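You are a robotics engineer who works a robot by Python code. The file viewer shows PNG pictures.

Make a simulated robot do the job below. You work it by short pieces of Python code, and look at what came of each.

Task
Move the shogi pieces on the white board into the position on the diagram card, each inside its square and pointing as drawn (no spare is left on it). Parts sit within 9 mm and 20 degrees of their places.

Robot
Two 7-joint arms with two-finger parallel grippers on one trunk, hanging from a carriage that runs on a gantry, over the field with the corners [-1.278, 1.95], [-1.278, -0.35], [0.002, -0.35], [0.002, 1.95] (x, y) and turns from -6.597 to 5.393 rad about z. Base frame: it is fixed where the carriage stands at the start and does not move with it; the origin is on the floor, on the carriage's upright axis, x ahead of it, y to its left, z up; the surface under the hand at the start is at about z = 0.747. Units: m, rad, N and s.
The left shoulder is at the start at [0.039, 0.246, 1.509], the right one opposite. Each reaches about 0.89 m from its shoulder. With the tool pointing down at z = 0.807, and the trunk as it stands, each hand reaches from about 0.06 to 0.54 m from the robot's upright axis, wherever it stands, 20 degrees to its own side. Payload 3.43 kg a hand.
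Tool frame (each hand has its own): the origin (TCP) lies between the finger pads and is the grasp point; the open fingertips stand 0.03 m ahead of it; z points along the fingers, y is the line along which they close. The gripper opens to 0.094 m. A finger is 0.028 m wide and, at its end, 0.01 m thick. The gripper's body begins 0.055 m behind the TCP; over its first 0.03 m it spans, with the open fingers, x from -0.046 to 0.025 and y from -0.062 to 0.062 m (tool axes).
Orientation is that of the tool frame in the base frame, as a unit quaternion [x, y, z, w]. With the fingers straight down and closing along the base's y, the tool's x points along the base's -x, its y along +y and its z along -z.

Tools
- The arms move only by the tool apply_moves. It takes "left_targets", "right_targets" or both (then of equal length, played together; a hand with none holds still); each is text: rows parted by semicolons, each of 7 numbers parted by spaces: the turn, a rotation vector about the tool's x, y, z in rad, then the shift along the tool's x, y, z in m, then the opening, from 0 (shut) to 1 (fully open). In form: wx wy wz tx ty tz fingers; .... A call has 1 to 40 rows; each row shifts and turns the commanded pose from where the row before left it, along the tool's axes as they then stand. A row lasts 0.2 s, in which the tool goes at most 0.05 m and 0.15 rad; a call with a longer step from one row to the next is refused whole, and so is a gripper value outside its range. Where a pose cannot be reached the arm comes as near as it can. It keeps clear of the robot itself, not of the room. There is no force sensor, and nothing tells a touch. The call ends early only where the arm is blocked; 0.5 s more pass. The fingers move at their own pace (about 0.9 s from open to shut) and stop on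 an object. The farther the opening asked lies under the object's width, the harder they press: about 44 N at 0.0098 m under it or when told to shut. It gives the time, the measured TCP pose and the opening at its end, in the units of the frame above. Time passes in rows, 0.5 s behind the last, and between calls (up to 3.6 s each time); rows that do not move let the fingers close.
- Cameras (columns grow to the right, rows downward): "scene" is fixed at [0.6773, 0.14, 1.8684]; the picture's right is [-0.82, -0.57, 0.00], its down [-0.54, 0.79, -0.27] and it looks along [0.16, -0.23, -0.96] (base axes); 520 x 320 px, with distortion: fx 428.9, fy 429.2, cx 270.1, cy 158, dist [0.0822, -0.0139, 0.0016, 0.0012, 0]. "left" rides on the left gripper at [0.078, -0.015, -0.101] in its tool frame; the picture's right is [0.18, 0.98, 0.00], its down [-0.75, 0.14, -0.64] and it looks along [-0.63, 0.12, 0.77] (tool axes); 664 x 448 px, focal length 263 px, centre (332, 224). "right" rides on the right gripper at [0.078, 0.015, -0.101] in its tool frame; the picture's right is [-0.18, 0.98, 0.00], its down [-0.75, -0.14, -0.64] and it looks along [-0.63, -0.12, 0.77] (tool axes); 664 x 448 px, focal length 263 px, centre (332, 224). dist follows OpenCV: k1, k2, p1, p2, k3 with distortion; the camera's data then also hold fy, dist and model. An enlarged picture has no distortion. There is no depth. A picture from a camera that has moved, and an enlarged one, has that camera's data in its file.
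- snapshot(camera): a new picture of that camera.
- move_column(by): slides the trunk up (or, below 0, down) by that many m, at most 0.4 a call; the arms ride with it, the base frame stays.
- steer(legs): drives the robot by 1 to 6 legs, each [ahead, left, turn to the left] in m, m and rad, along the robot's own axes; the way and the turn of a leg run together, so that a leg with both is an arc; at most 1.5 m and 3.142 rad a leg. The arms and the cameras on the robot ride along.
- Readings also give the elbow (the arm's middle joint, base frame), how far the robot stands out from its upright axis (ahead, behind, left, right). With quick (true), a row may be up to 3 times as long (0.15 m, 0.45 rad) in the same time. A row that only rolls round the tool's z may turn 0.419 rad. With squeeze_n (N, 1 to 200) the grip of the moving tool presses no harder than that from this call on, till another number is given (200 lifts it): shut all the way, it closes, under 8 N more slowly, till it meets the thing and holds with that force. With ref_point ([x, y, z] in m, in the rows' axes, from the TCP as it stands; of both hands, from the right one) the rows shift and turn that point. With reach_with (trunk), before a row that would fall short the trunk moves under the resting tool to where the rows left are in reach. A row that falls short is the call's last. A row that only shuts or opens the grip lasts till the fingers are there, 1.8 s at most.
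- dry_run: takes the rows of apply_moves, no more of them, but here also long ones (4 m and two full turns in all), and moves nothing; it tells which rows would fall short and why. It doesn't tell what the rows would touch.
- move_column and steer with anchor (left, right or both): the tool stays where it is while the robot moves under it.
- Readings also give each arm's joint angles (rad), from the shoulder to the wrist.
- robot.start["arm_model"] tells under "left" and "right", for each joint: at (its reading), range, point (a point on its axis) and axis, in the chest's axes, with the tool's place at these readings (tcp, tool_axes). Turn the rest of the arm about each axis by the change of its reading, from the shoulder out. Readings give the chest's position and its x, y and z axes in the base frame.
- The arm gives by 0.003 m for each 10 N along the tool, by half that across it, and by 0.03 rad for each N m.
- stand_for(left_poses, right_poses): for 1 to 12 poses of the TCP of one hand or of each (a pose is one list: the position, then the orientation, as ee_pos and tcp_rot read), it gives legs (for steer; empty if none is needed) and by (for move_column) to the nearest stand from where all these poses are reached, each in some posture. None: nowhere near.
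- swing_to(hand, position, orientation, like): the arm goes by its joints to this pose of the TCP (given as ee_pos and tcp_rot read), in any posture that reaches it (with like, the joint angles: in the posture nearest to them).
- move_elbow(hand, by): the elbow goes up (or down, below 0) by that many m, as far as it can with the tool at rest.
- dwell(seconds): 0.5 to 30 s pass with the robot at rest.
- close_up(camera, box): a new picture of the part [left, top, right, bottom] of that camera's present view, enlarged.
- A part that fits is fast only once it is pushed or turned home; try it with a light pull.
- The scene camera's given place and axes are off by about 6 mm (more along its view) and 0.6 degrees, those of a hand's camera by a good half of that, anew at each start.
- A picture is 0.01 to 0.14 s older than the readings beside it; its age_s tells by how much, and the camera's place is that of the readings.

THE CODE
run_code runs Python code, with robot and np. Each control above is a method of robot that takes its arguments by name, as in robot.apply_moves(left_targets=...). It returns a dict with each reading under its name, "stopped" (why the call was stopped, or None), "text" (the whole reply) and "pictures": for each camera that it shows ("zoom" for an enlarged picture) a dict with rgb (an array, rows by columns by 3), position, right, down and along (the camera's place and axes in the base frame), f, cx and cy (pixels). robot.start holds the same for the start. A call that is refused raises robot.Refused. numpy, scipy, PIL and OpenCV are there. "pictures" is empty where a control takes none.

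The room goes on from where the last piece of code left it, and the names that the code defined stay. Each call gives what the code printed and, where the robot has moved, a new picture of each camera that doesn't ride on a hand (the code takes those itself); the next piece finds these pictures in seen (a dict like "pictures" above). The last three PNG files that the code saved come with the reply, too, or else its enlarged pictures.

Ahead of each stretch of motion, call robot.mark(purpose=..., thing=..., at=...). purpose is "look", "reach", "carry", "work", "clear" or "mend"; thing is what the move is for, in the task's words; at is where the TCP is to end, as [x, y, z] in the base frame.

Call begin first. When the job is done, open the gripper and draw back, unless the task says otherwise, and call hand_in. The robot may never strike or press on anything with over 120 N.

Request:
begin()

```text
The code runs in /workdir/runs/start0.
t: 0.0
left_ee_pos: [0.4506, 0.1074, 0.9879]
left_tcp_rot: [0.0, 1.0, 0.001, 0.0]
left_opening: 0.0942
left_joint angles: [0.115, -0.038, -0.319, 1.541, -0.007, -1.662, 0.33]
left_elbow: [0.1075, 0.2252, 1.1763]
right_ee_pos: [0.4943, -0.3429, 1.0179]
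right_tcp_rot: [0.0, 1.0, 0.0, 0.0]
right_opening: 0.0939
right_joint angles: [0.216, 0.04, 0.222, 1.503, -0.065, -1.723, -0.161]
right_elbow: [0.1423, -0.2677, 1.1883]
trunk travel left (down, up): [-0.662, 0.119]
robot x, y, heading: [-0.0026, 0.0033, -0.0]
stands out: [0.542, 0.094, 0.306, 0.405]
chest position: [-0.0018, -0.0011, 1.51]
chest axes: [[1.0, 0.0, 0.0], [0.0, 1.0, 0.0], [0.0, 0.0, 1.0]]
at 0 s; pictures: scene
```

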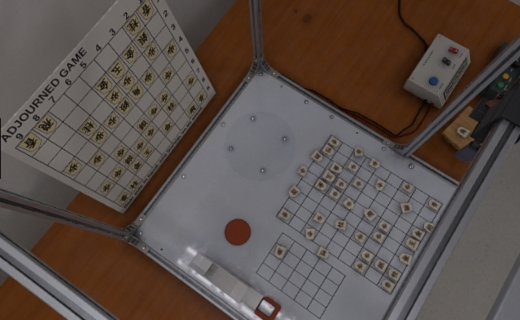

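```python
from PIL import Image
import cv2, json
print({k:v for k,v in robot.start.items() if k not in('pictures','text')})
def save(p,name,scale=1):
    im=Image.fromarray(p['rgb'] if isinstance(p,dict) else p)
    if scale!=1: im=im.resize((int(im.width*scale),int(im.height*scale)),Image.LANCZOS)
    im.save(name)
def meta(p): return {k:(np.round(v,4).tolist() if isinstance(v,(np.ndarray,list)) else v) for k,v in p.items() if k!='rgb'}
print(meta(robot.start['pictures']['scene']))
r=robot.close_up(camera='scene',box=[250,120,450,320]); z=r['pictures']['zoom']; print(z['rgb'].shape,meta(z)); save(z,'board.png'); zb=z
L0=robot.snapshot(camera='left')['pictures']['left']; save(L0,'left0.png'); print(meta(L0))
R0=robot.snapshot(camera='right')['pictures']['right']; save(R0,'right0.png');print(meta(R0))
```

```text
{'stopped': None, 't': 0.0, 'left_ee_pos': [0.4506, 0.1074, 0.9879], 'left_tcp_rot': [0.0, 1.0, 0.001, 0.0], 'left_opening': 0.0942, 'left_joint angles': [0.115, -0.038, -0.319, 1.541, -0.007, -1.662, 0.33], 'left_elbow': [0.1075, 0.2252, 1.1763], 'right_ee_pos': [0.4943, -0.3429, 1.0179], 'right_tcp_rot': [0.0, 1.0, 0.0, 0.0], 'right_opening': 0.0939, 'right_joint angles': [0.216, 0.04, 0.222, 1.503, -0.065, -1.723, -0.161], 'right_elbow': [0.1423, -0.2677, 1.1883], 'trunk travel left (down, up)': [-0.662, 0.119], 'robot x, y, heading': [-0.0026, 0.0033, -0.0], 'stands out': [0.542, 0.094, 0.306, 0.405], 'chest position': [-0.0018, -0.0011, 1.51], 'chest axes': [[1.0, 0.0, 0.0], [0.0, 1.0, 0.0], [0.0, 0.0, 1.0]], 'arm_model': {'left': {'at': [0.11432, -0.03875, -0.31992, 1.54043, -0.00768, -1.66103, 0.32987], 'range': [[-1.15192, 2.96706], [-0.40143, 2.56563], [-2.56563, 2.56563], [0.03491, 2.51327], [-1.46608, 1.46608], [-2.00713, 2.00713], [-3.00197, 3.00197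]], 'point': [[0.04, 0.1732, 0.0], [0.04, 0.2462, 0.0], [0.0516, 0.2422, -0.1009], [0.1081, 0.2232, -0.3325], [0.3781, 0.1331, -0.3382], [0.4518, 0.1079, -0.3311], [0.4518, 0.1079, -0.3861]], 'axis': [[0.0, -1.0, 0.0], [0.9935, 0.0, 0.1141], [-0.114, 0.0388, 0.9927], [-0.3166, -0.9486, 0.0007], [-0.0853, 0.0292, 0.9959], [-0.3238, -0.9461, 0.0], [0.0, 0.0, 1.0]], 'slides': [False, False, False, False, False, False, False], 'tcp': [0.4518, 0.1079, -0.5211], 'tool_axes': [[-1.0, -0.0001, 0.0], [-0.0001, 1.0, 0.0], [0.0, 0.0, -1.0]]}, 'right': {'at': [0.21572, 0.03979, 0.22166, 1.50255, -0.06458, -1.72194, -0.16127], 'range': [[-1.15192, 2.96706], [-0.40143, 2.56563], [-2.56563, 2.56563], [0.03491, 2.51327], [-1.46608, 1.46608], [-2.00713, 2.00713], [-3.00197, 3.00197]], 'point': [[0.04, -0.1732, 0.0], [0.04, -0.2462, 0.0], [0.0617, -0.2502, -0.0992], [0.1422, -0.2665, -0.3239], [0.4195, -0.3301, -0.3122], [0.4958, -0.3425, -0.3005], [0.4958, -0.3426, -0.3555]], 'axis': [[0.0, -1.0, 0.0], [-0.9768, 0.0, -0.214], [0.2139, -0.0398, -0.9761], [-0.2231, -0.9747, -0.0092], [0.1486, -0.0247, -0.9886], [-0.1606, -0.987, 0.0005], [-0.0001, -0.0005, -1.0]], 'slides': [False, False, False, False, False, False, False], 'tcp': [0.4958, -0.3426, -0.4905], 'tool_axes': [[-1.0, 0.0, 0.0001], [0.0, 1.0, -0.0005], [-0.0001, -0.0005, -1.0]]}}}
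{'position': [0.6773, 0.14, 1.8684], 'right': [-0.8244, -0.5661, 0.0], 'down': [-0.5444, 0.7927, -0.2743], 'along': [0.1553, -0.2262, -0.9616], 'f': 428.9, 'cx': 270.1, 'cy': 158.0, 'fy': 429.2, 'dist': [0.0822, -0.0139, 0.0016, 0.0012, 0.0], 'model': 'radial', 'age_s': 0.07}
(321, 520, 3) {'position': [0.6773, 0.14, 1.8684], 'right': [-0.8244, -0.5661, 0.0], 'down': [-0.5444, 0.7927, -0.2743], 'along': [0.1553, -0.2262, -0.9616], 'f': 695.9, 'cx': 132.5, 'cy': 61.5, 'age_s': 0.07}
{'position': [0.3742, 0.0945, 1.09], 'right': [-0.1834, 0.983, -0.0001], 'down': [0.7534, 0.1406, 0.6423], 'along': [0.6314, 0.1177, -0.7664], 'f': 263.2, 'cx': 332.0, 'cy': 224.0, 'age_s': 0.029}
{'position': [0.4172, -0.3276, 1.1197], 'right': [0.183, 0.9831, 0.0005], 'down': [0.7534, -0.1405, 0.6422], 'along': [0.6315, -0.1172, -0.7665], 'f': 263.2, 'cx': 332.0, 'cy': 224.0, 'age_s': 0.052}
at 0 s; pictures: board.png, left0.png, right0.png
```

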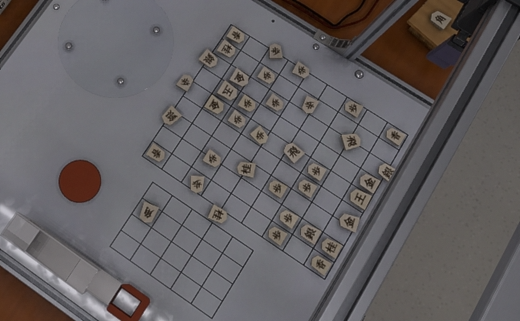

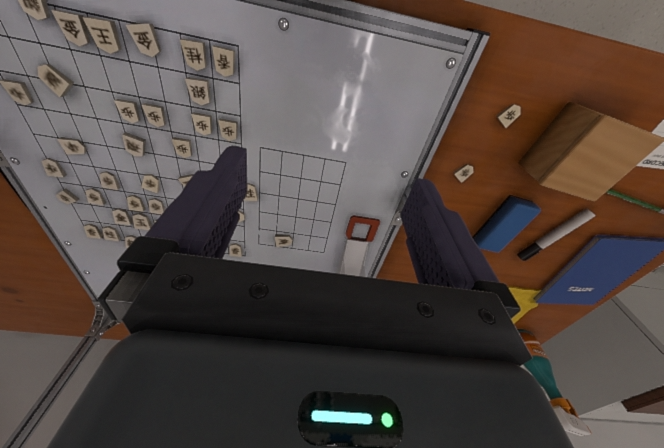

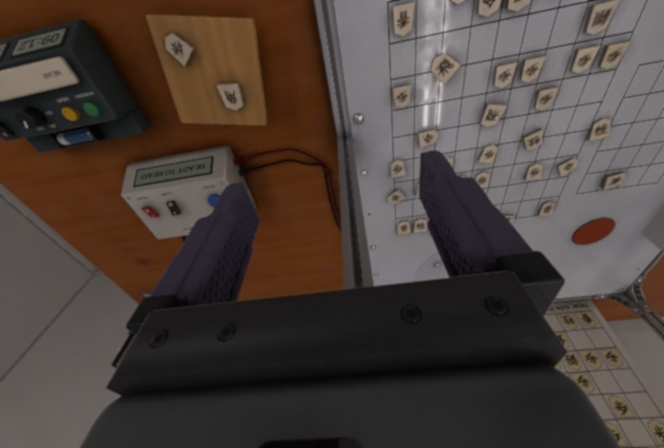

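```python
def mosaic(cam,box,zoom=6,W=520,H=320):
    # returns a virtual pinhole picture
    l,t,r,b=box
    w=W/zoom; h=H/zoom
    tiles=[]
    nx=int(np.ceil((r-l)/(w*0.85))); ny=int(np.ceil((b-t)/(h*0.85)))
    for x in np.linspace(l,r-w,nx):
        for y in np.linspace(t,b-h,ny):
            z=robot.close_up(camera=cam,box=[float(x),float(y),float(x+w),float(y+h)])['pictures']['zoom']
            tiles.append(z)
    return tiles
def proj(p,X):
    X=np.asarray(X,float)-np.array(p['position'])
    x=X@np.array(p['right']);y=X@np.array(p['down']);zz=X@np.array(p['along'])
    return np.stack([p['cx']+p['f']*x/zz,p['cy']+p['f']*y/zz],-1)
def ray(p,uv):
    uv=np.asarray(uv,float)
    return ((uv[...,0:1]-p['cx'])/p['f'])*np.array(p['right'])+((uv[...,1:2]-p['cy'])/p['f'])*np.array(p['down'])+np.array(p['along'])
def onz(p,uv,z):
    d=ray(p,uv); o=np.array(p['position']); return o+d*((z-o[2])/d[...,2:3])
def render(tiles,P):
    acc=np.zeros(P.shape[:2]+(3,));ws=np.zeros(P.shape[:2])
    for t in tiles:
        uv=proj(t,P).astype(np.float32); h,w=t['rgb'].shape[:2]
        wt=np.clip(np.minimum(np.minimum(uv[...,0],w-1-uv[...,0]),np.minimum(uv[...,1],h-1-uv[...,1])),0,30)
        im=cv2.remap(t['rgb'],uv[...,0],uv[...,1],cv2.INTER_CUBIC)
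        acc+=im*wt[...,None];ws+=wt
    return (acc/np.maximum(ws,1e-6)[...,None]).astype(np.uint8)
def virt(tiles,box,zoom):
    l,t,r,b=box
    p=dict(tiles[0]);p['f']=428.9*zoom;p['cx']=(270.1-l)*zoom;p['cy']=(158-t)*zoom
    u,v=np.meshgrid(np.arange(int((r-l)*zoom)),np.arange(int((b-t)*zoom)))
    P=np.array(p['position'])+ray(p,np.stack([u,v],-1))
    p['rgb']=render(tiles,P);return p
Tcard=mosaic('scene',[0,0,225,220]); Tboard=mosaic('scene',[245,120,455,320])
print(len(Tcard),len(Tboard),meta(Tcard[0]),Tcard[0]['rgb'].shape)
Vc=virt(Tcard,[0,0,225,220],6);save(Vc,'card.png')
Vb=virt(Tboard,[245,120,455,320],6);save(Vb,'board.png')
```

```text
20 15 {'position': [0.6773, 0.14, 1.8684], 'right': [-0.8244, -0.5661, 0.0], 'down': [-0.5444, 0.7927, -0.2743], 'along': [0.1553, -0.2262, -0.9616], 'f': 2601.2, 'cx': 1595.0, 'cy': 938.2, 'age_s': 0.07} (321, 520, 3)
at 0 s; pictures: card.png, board.png
```

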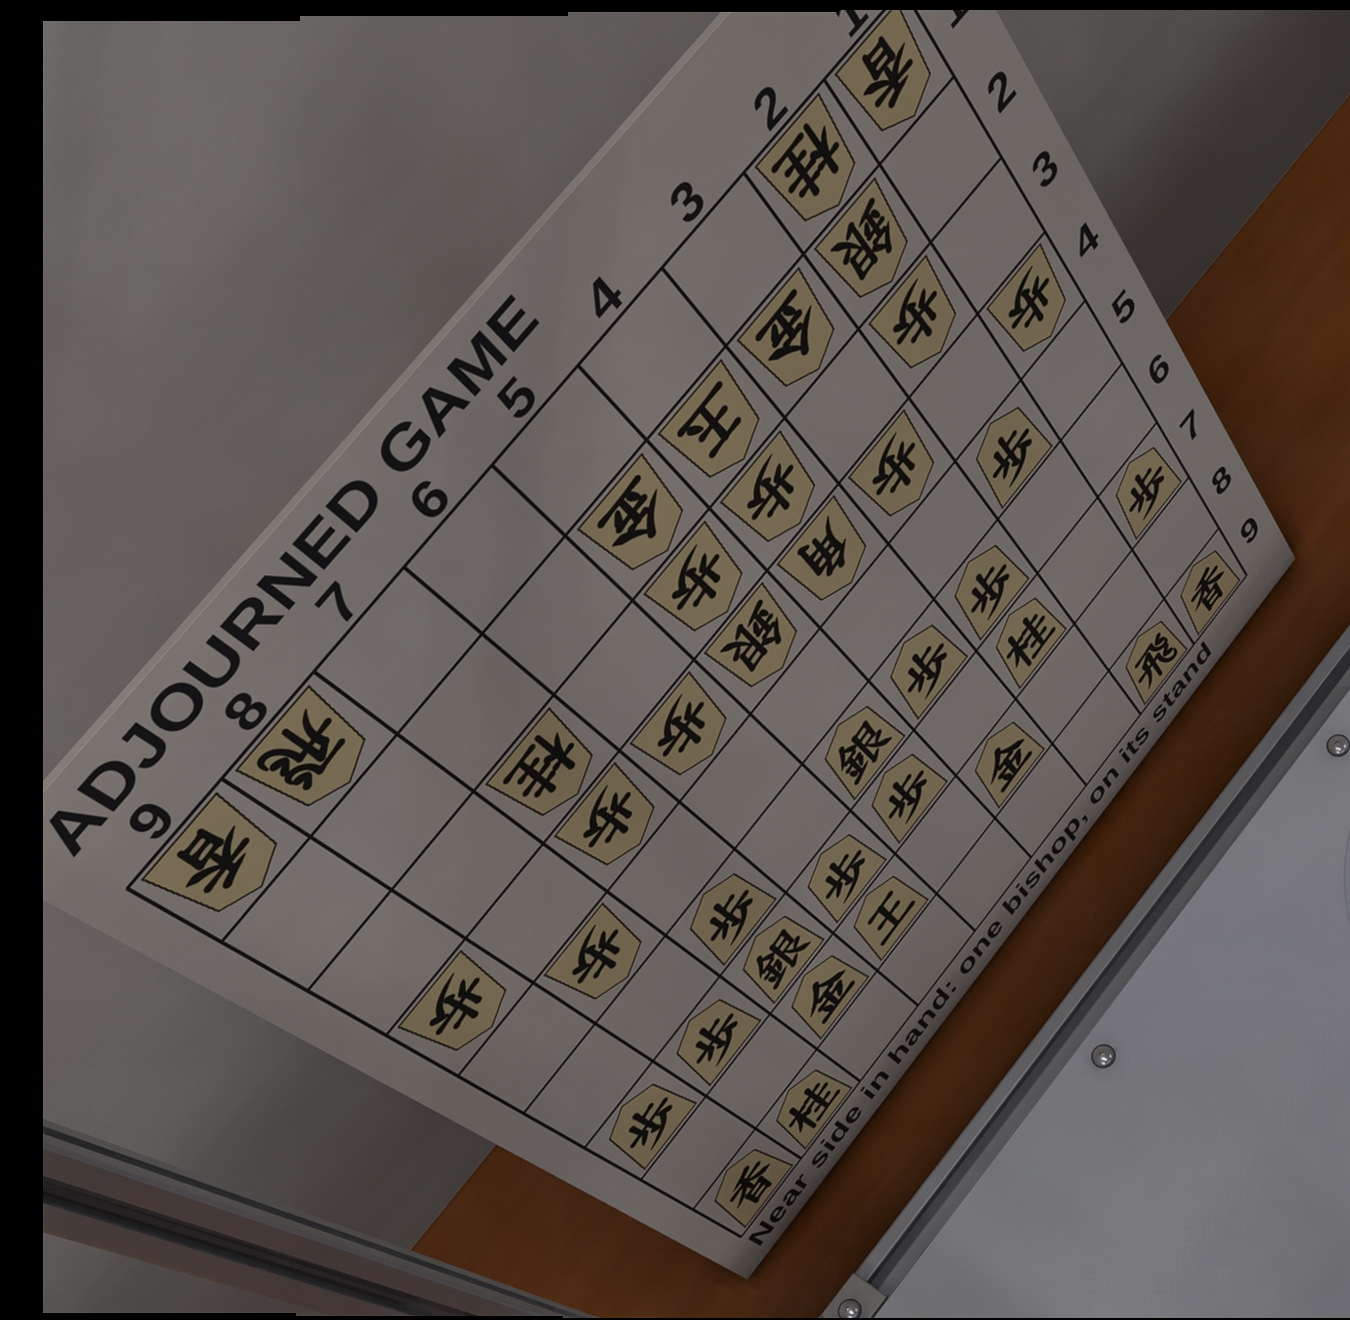

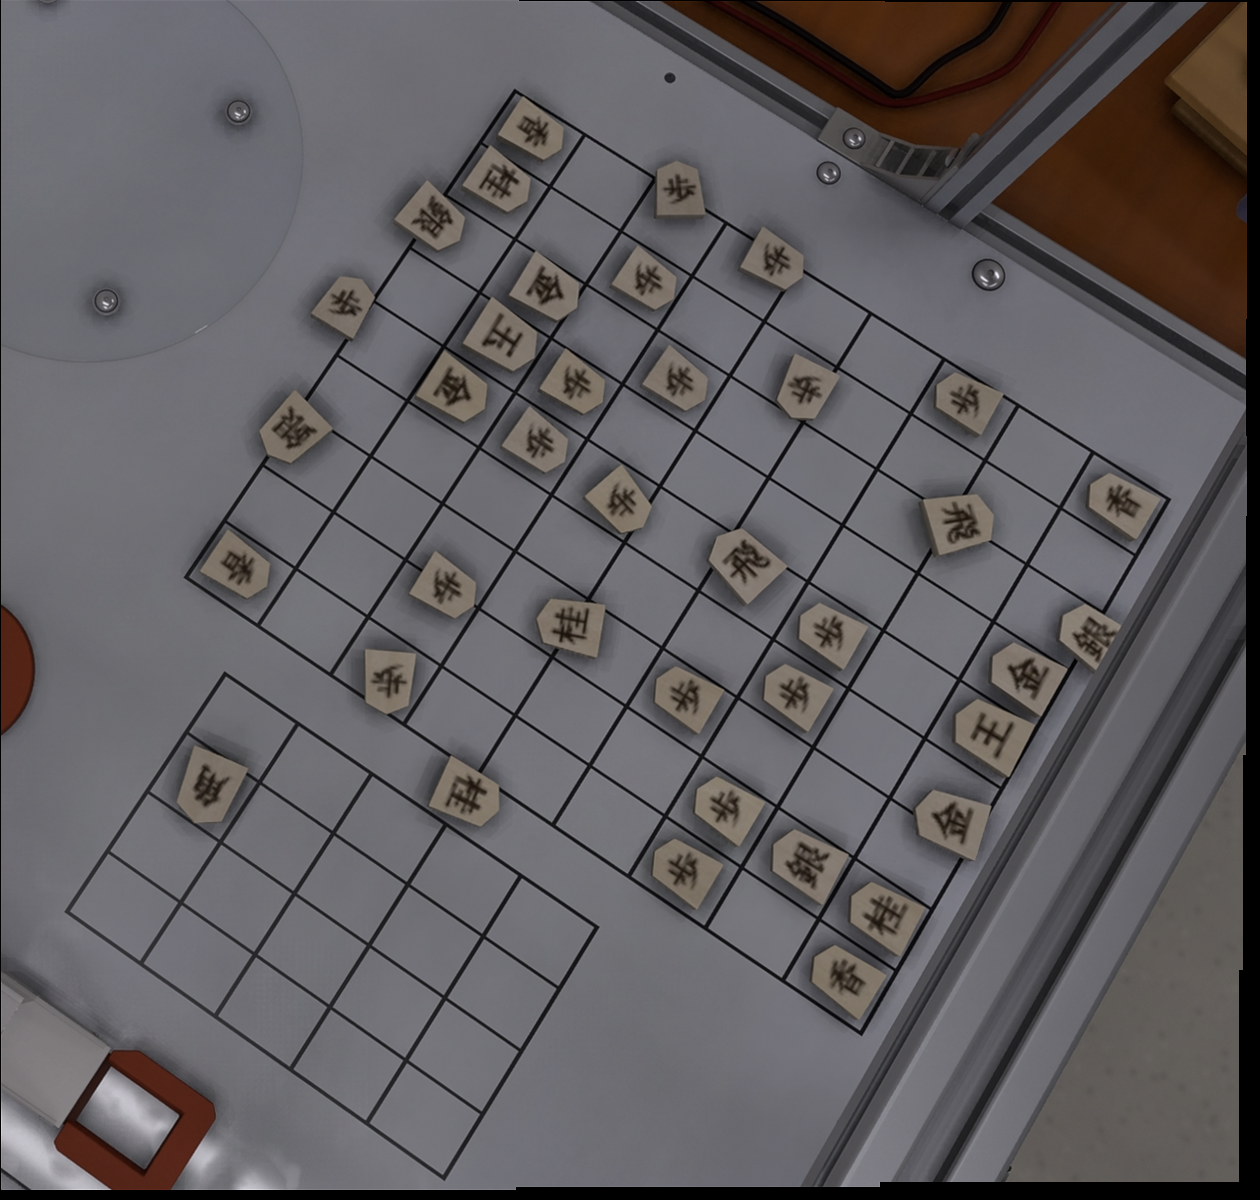

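```python
src=np.float32([[128,888],[824,80],[1247,575],[742,1235]])
# use grid points: (col,row): (0,0),(8,0),(9,9),(0,9)
dst=np.float32([[0,0],[8,0],[9,9],[0,9]])*110+100
Hc=cv2.getPerspectiveTransform(src,dst)
save(cv2.warpPerspective(Vc['rgb'],Hc,(1200,1200),flags=cv2.INTER_CUBIC),'card_r.png')
def topview(tiles,xr,yr,z,res):
    xs=np.arange(xr[1],xr[0],-res); ys=np.arange(yr[1],yr[0],-res)
    Y,X=np.meshgrid(ys,xs)
    return render(tiles,np.stack([X,Y,np.full_like(X,z)],-1))
print(onz(Vb,[[515,91],[1169,499],[861,1033],[186,577]],0.747))
im=topview(Tboard,[0.35,0.85],[-0.3,0.2],0.747,0.0004); save(im,'board_r.png')
save(robot.start['pictures']['scene'],'scene.png',3)
```

```text
[[ 0.75728444 -0.27275479  0.747     ]
 [ 0.4188494  -0.27522527  0.747     ]
 [ 0.41758637 -0.00400797  0.747     ]
 [ 0.756037   -0.00200816  0.747     ]]
at 0 s; pictures: card_r.png, board_r.png, scene.png
```

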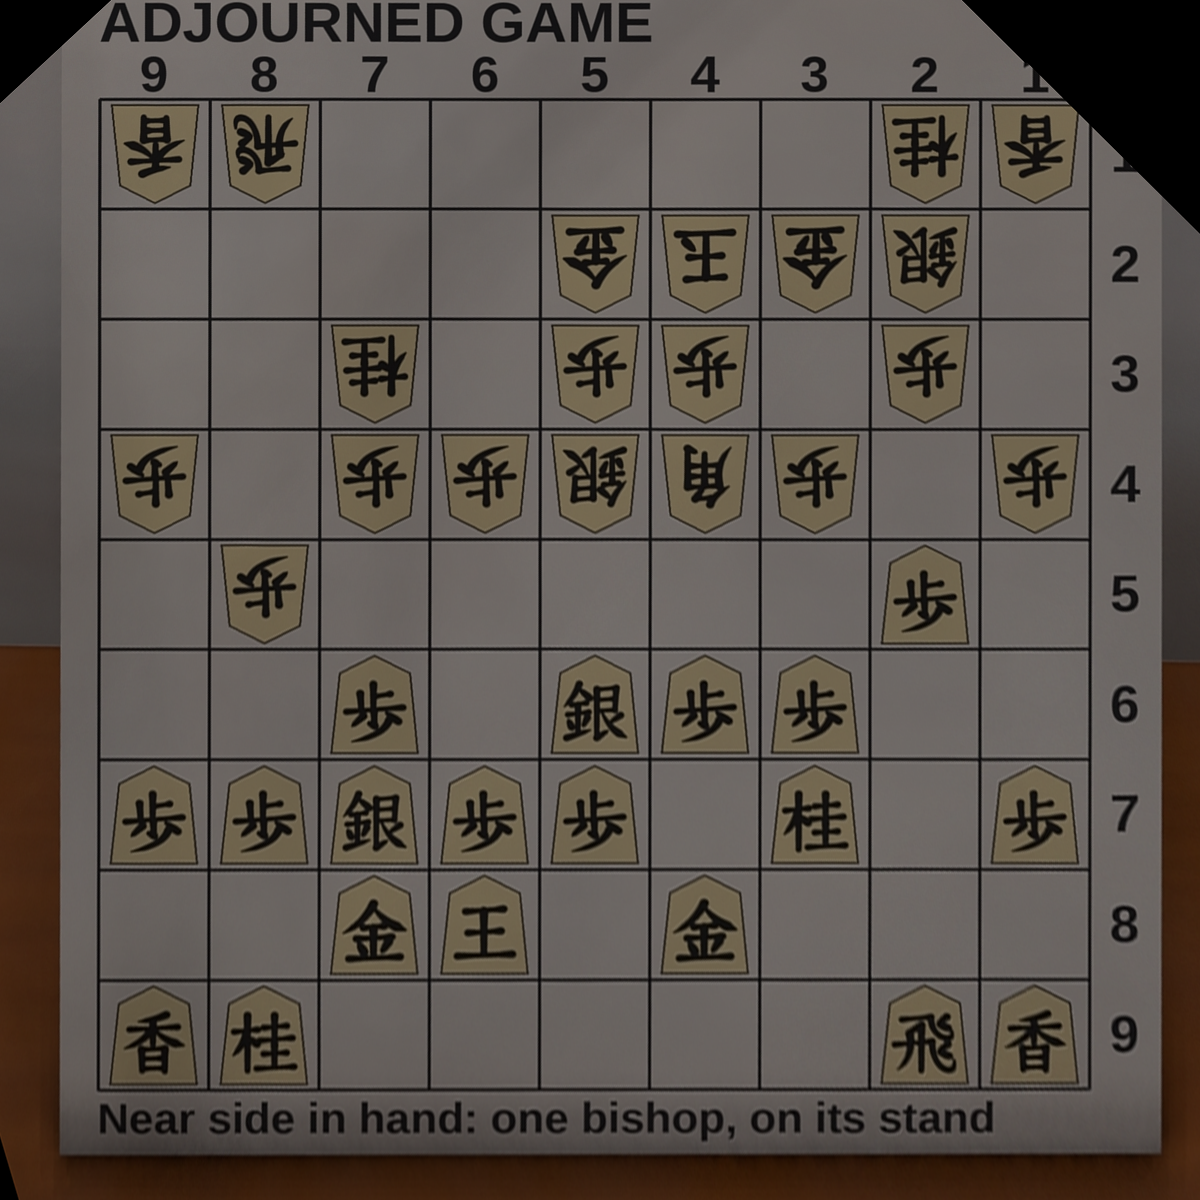

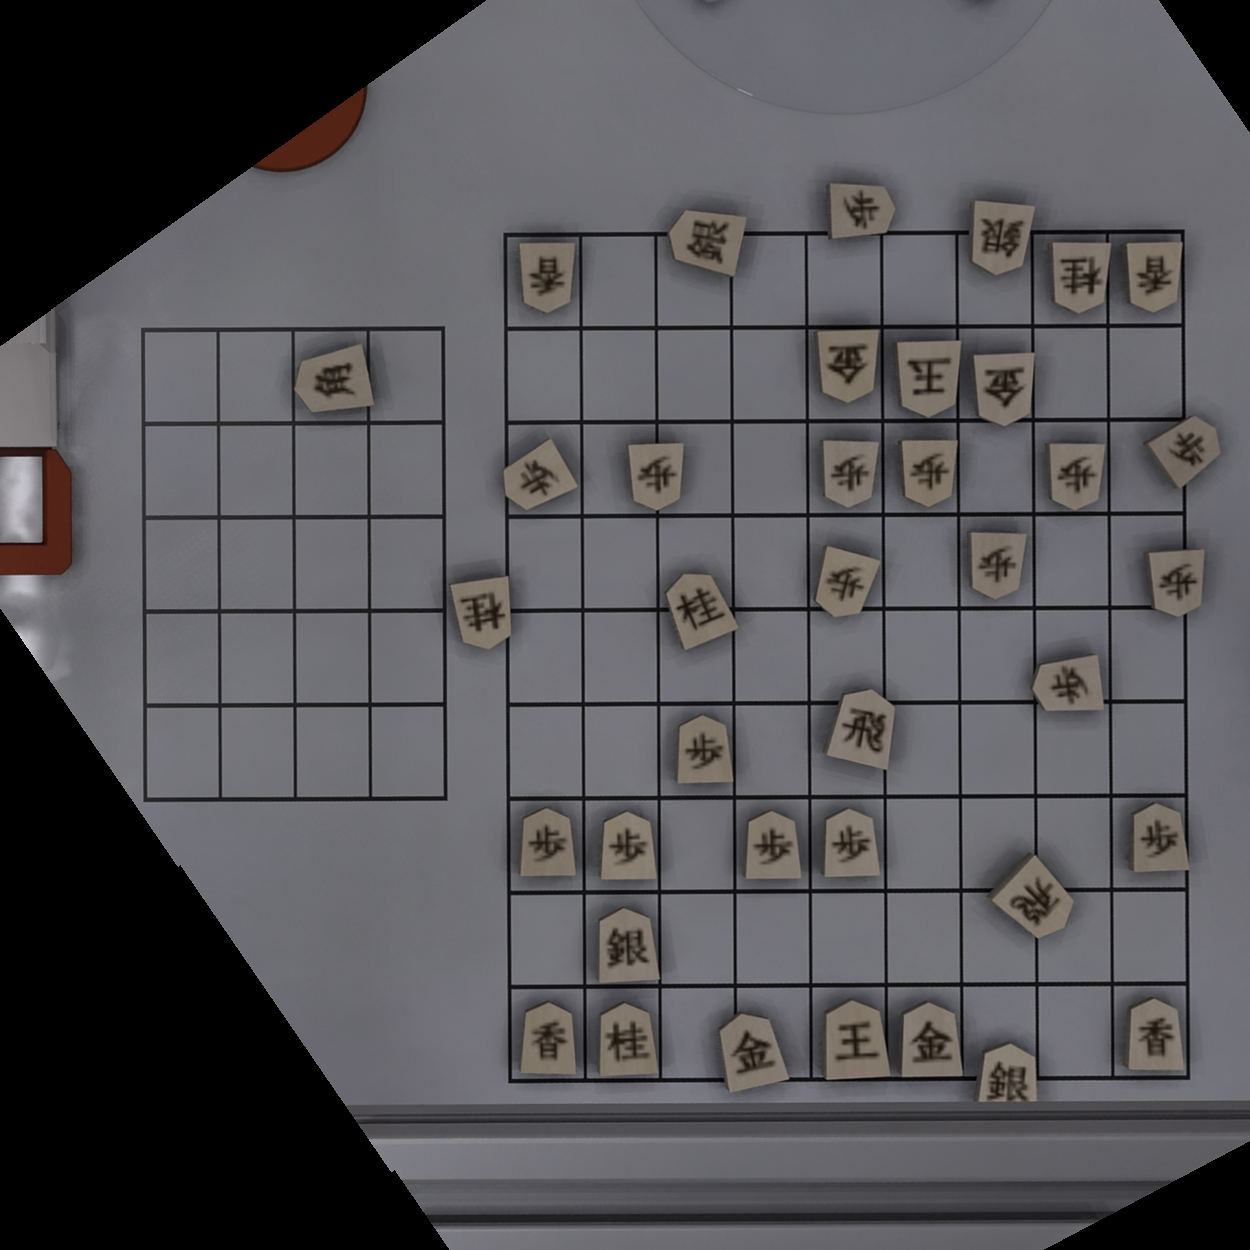

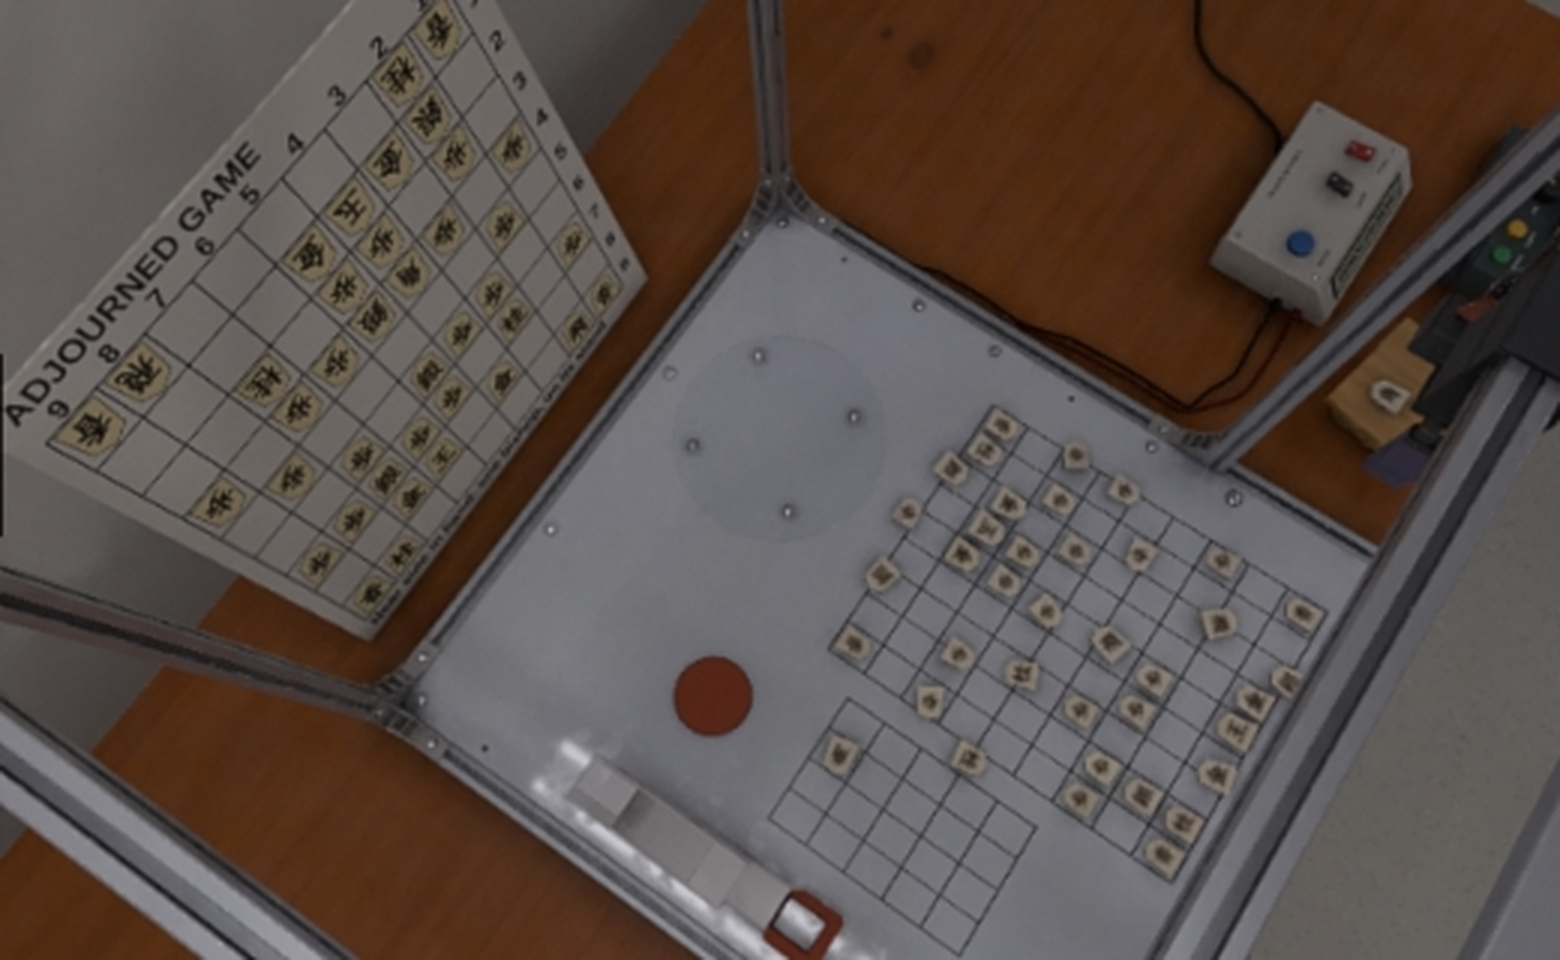

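```python
def cu(cam,box): return robot.close_up(camera=cam,box=[float(b) for b in box])['pictures']['zoom']
a=cu('left',[430,90,570,190]); b=cu('right',[135,10,285,130]); 
print(a['rgb'].shape,b['rgb'].shape,meta(a),meta(b))
h=max(a['rgb'].shape[0],b['rgb'].shape[0])
save(np.hstack([a['rgb'],b['rgb']]),'loose.png',1.3)
save(L0,'left0.png',2);save(R0,'right0.png',2)
print(onz(L0,[[510,116],[464,173],[480,40],[180,0],[363,229]],0.747))
print(onz(R0,[[180,48],[231,96],[147,15],[266,125]],0.78))
S0=robot.start['pictures']['scene']
def sray(uv):
    K=np.array([[428.9,0,270.1],[0,429.2,158],[0,0,1]]);n=cv2.undistortPoints(np.float64(uv).reshape(-1,1,2),K,np.array(S0['dist'])).reshape(-1,2)
    return n[:,0:1]*np.array(S0['right'])+n[:,1:2]*np.array(S0['down'])+np.array(S0['along'])
def sonz(uv,z):
    d=sray(uv);o=np.array(S0['position']);return o+d*((z-o[2])/d[:,2:3])
print(sonz([[259,65],[133,235],[404,153],[237,232],[268,306],[195,258]],0.747))
for z in (1.0,1.2,1.4,1.5,1.6): print(z,sonz([[519,42],[252,0],[0,195],[385,320],[417,320],[500,120],[0,235],[118,320],[0,265],[88,320]],z)[:,:2].round(3).tolist())
```

```text
(448, 664, 3) (448, 664, 3) {'position': [0.3742, 0.0945, 1.09], 'right': [-0.1834, 0.983, -0.0001], 'down': [0.7534, 0.1406, 0.6423], 'along': [0.6314, 0.1177, -0.7664], 'f': 1179.0, 'cx': -420.6, 'cy': 600.3, 'age_s': 0.029} {'position': [0.4172, -0.3276, 1.1197], 'right': [0.183, 0.9831, 0.0005], 'down': [0.7534, -0.1405, 0.6422], 'along': [0.6315, -0.1172, -0.7665], 'f': 982.5, 'cx': 787.5, 'cy': 798.9, 'age_s': 0.052}
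[[ 0.44020829  0.3358601   0.747     ]
 [ 0.52567294  0.31912853  0.747     ]
 [ 0.37464568  0.25595921  0.747     ]
 [ 0.39931106 -0.05431393  0.747     ]
 [ 0.65803361  0.20189634  0.747     ]]
[[ 0.42345397 -0.4954294   0.78      ]
 [ 0.47855355 -0.46175537  0.78      ]
 [ 0.39182291 -0.51294474  0.78      ]
 [ 0.51903334 -0.43234695  0.78      ]]
[[ 1.04299421 -0.33580579  0.747     ]
 [ 1.03216779  0.24386569  0.747     ]
 [ 0.56795796 -0.3405123   0.747     ]
 [ 0.81651206  0.08836561  0.747     ]
 [ 0.64937788  0.18994176  0.747     ]
 [ 0.86639365  0.20078867  0.747     ]]
1.0 [[0.516, -0.595], [1.069, -0.356], [1.22, 0.305], [0.462, 0.074], [0.414, 0.039], [0.465, -0.408], [1.164, 0.362], [0.874, 0.355], [1.123, 0.402], [0.92, 0.386]]
1.2 [[0.553, -0.426], [0.979, -0.241], [1.095, 0.267], [0.512, 0.089], [0.475, 0.062], [0.514, -0.282], [1.052, 0.311], [0.829, 0.306], [1.02, 0.342], [0.864, 0.329]]
1.4 [[0.59, -0.257], [0.889, -0.127], [0.97, 0.229], [0.561, 0.104], [0.535, 0.086], [0.563, -0.155], [0.94, 0.26], [0.783, 0.256], [0.918, 0.281], [0.808, 0.272]]
1.5 [[0.609, -0.172], [0.843, -0.07], [0.908, 0.21], [0.586, 0.112], [0.566, 0.097], [0.587, -0.092], [0.884, 0.234], [0.761, 0.231], [0.866, 0.251], [0.78, 0.244]]
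1.6 [[0.627, -0.087], [0.798, -0.013], [0.845, 0.191], [0.611, 0.119], [0.596, 0.109], [0.612, -0.029], [0.828, 0.209], [0.738, 0.207], [0.815, 0.221], [0.752, 0.216]]
at 0 s; pictures: loose.png, left0.png, right0.png
```

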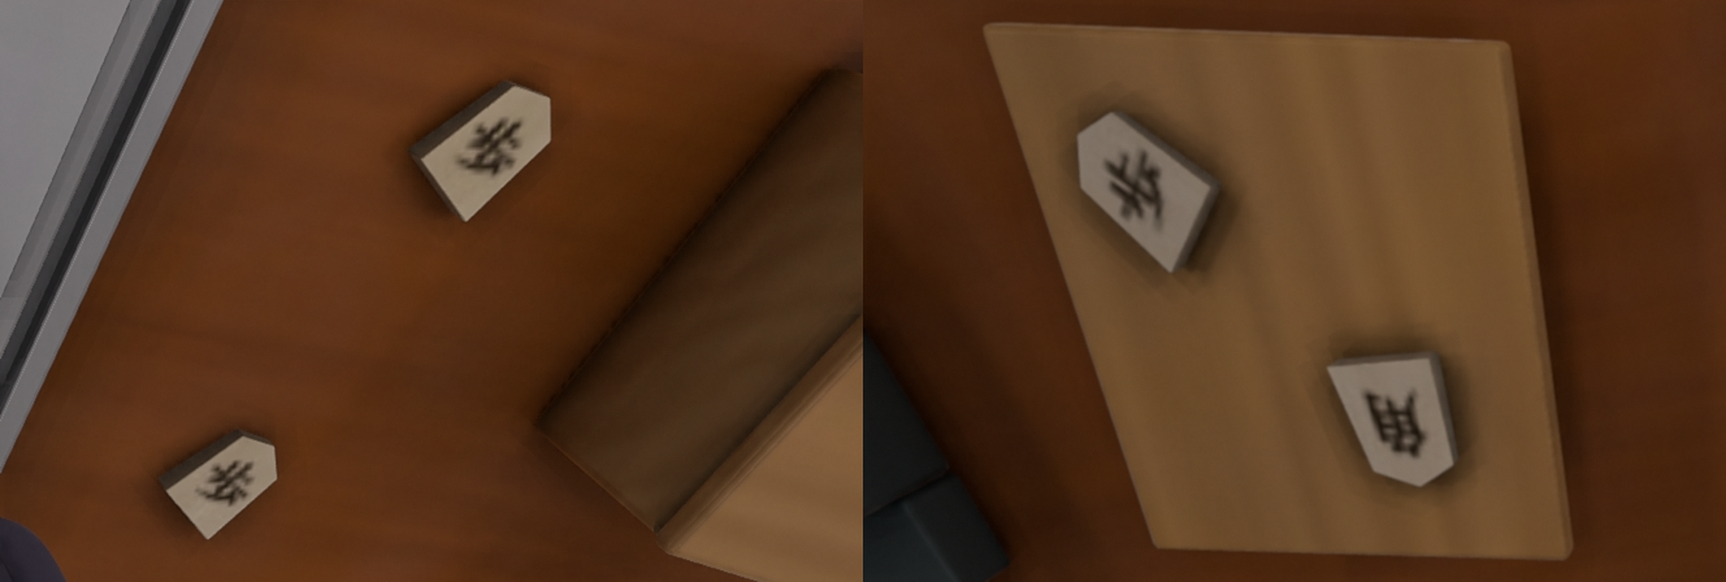

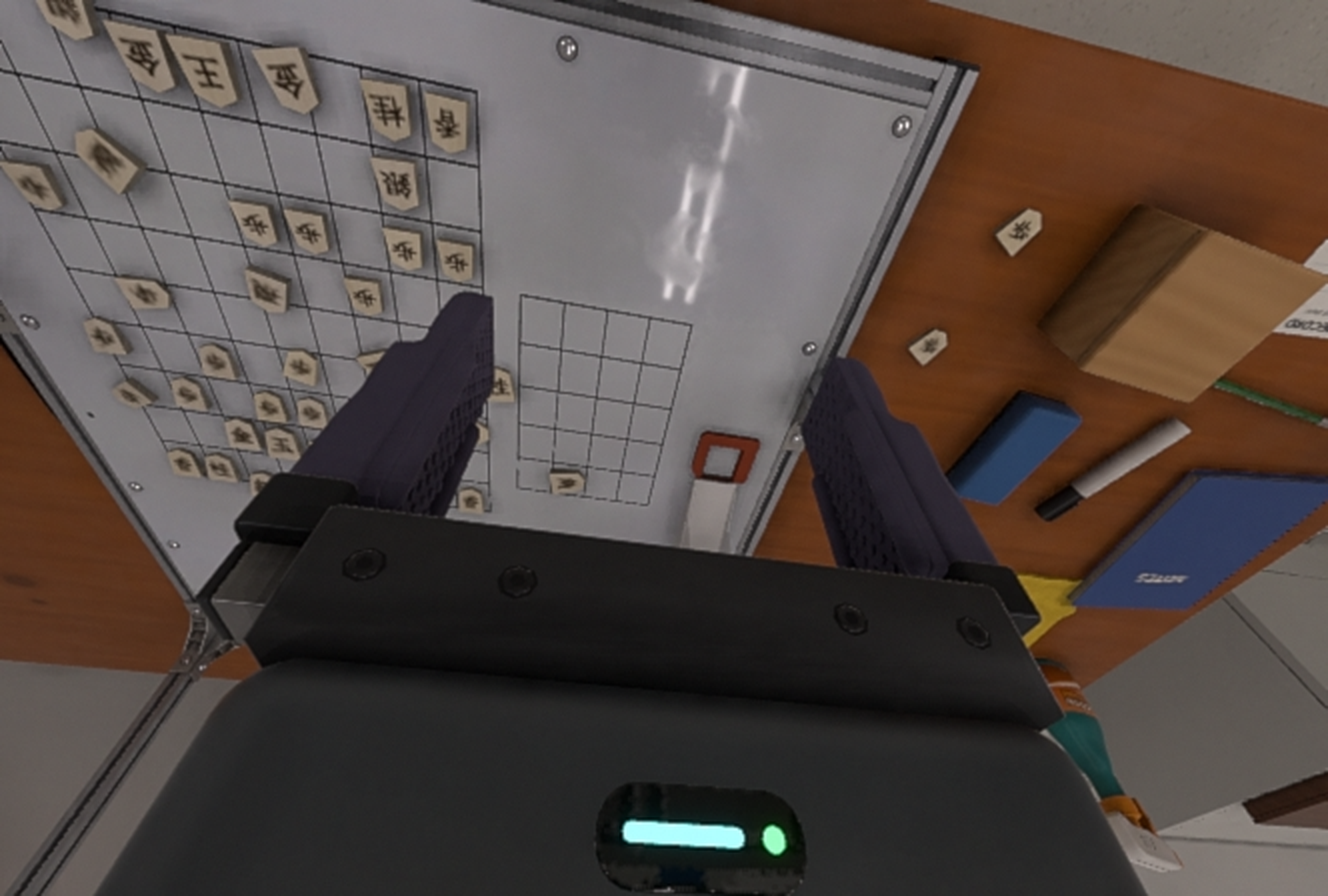

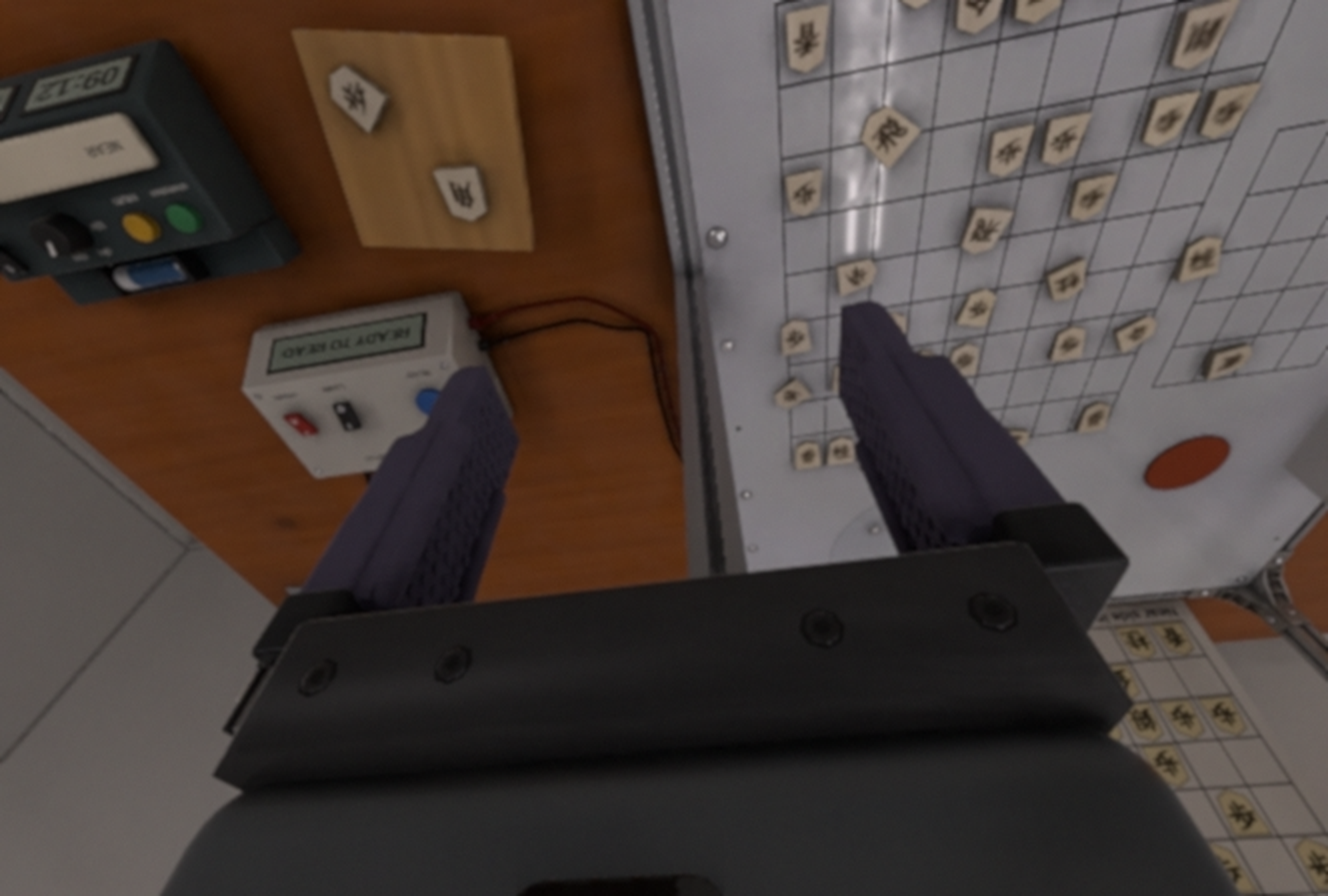

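```python
import time,datetime
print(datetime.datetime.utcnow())
t0=time.time()
def hmosaic(cam,box,zoom):
    l,t,r,b=box; w=664/zoom;h=448/zoom; out=[]
    nx=max(1,int(np.ceil((r-l-w)/(w*0.9)))+1); ny=max(1,int(np.ceil((b-t-h)/(h*0.9)))+1)
    for x in np.linspace(l,max(l,r-w),nx):
        for y in np.linspace(t,max(t,b-h),ny):
            out.append(cu(cam,[x,y,x+w,y+h]))
    return out
TL0=hmosaic('left',[0,0,360,270],4); TR0=hmosaic('right',[370,0,664,250],4)
print(len(TL0),len(TR0),time.time()-t0)
a=cu('left',[110,130,290,280]); b=cu('left',[370,160,550,310])
save(np.hstack([a['rgb'],b['rgb']]),'fl.png',1.3)
a=cu('right',[130,170,310,320]); b=cu('right',[390,140,570,290])
save(np.hstack([a['rgb'],b['rgb']]),'fr.png',1.3)
save(topview(TL0,[0.38,0.80],[-0.3,0.12],0.747,0.0004),'tl.png')
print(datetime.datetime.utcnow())
```

```text
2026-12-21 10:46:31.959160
9 6 8.530479431152344
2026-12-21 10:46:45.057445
at 0 s; pictures: fl.png, fr.png, tl.png
```

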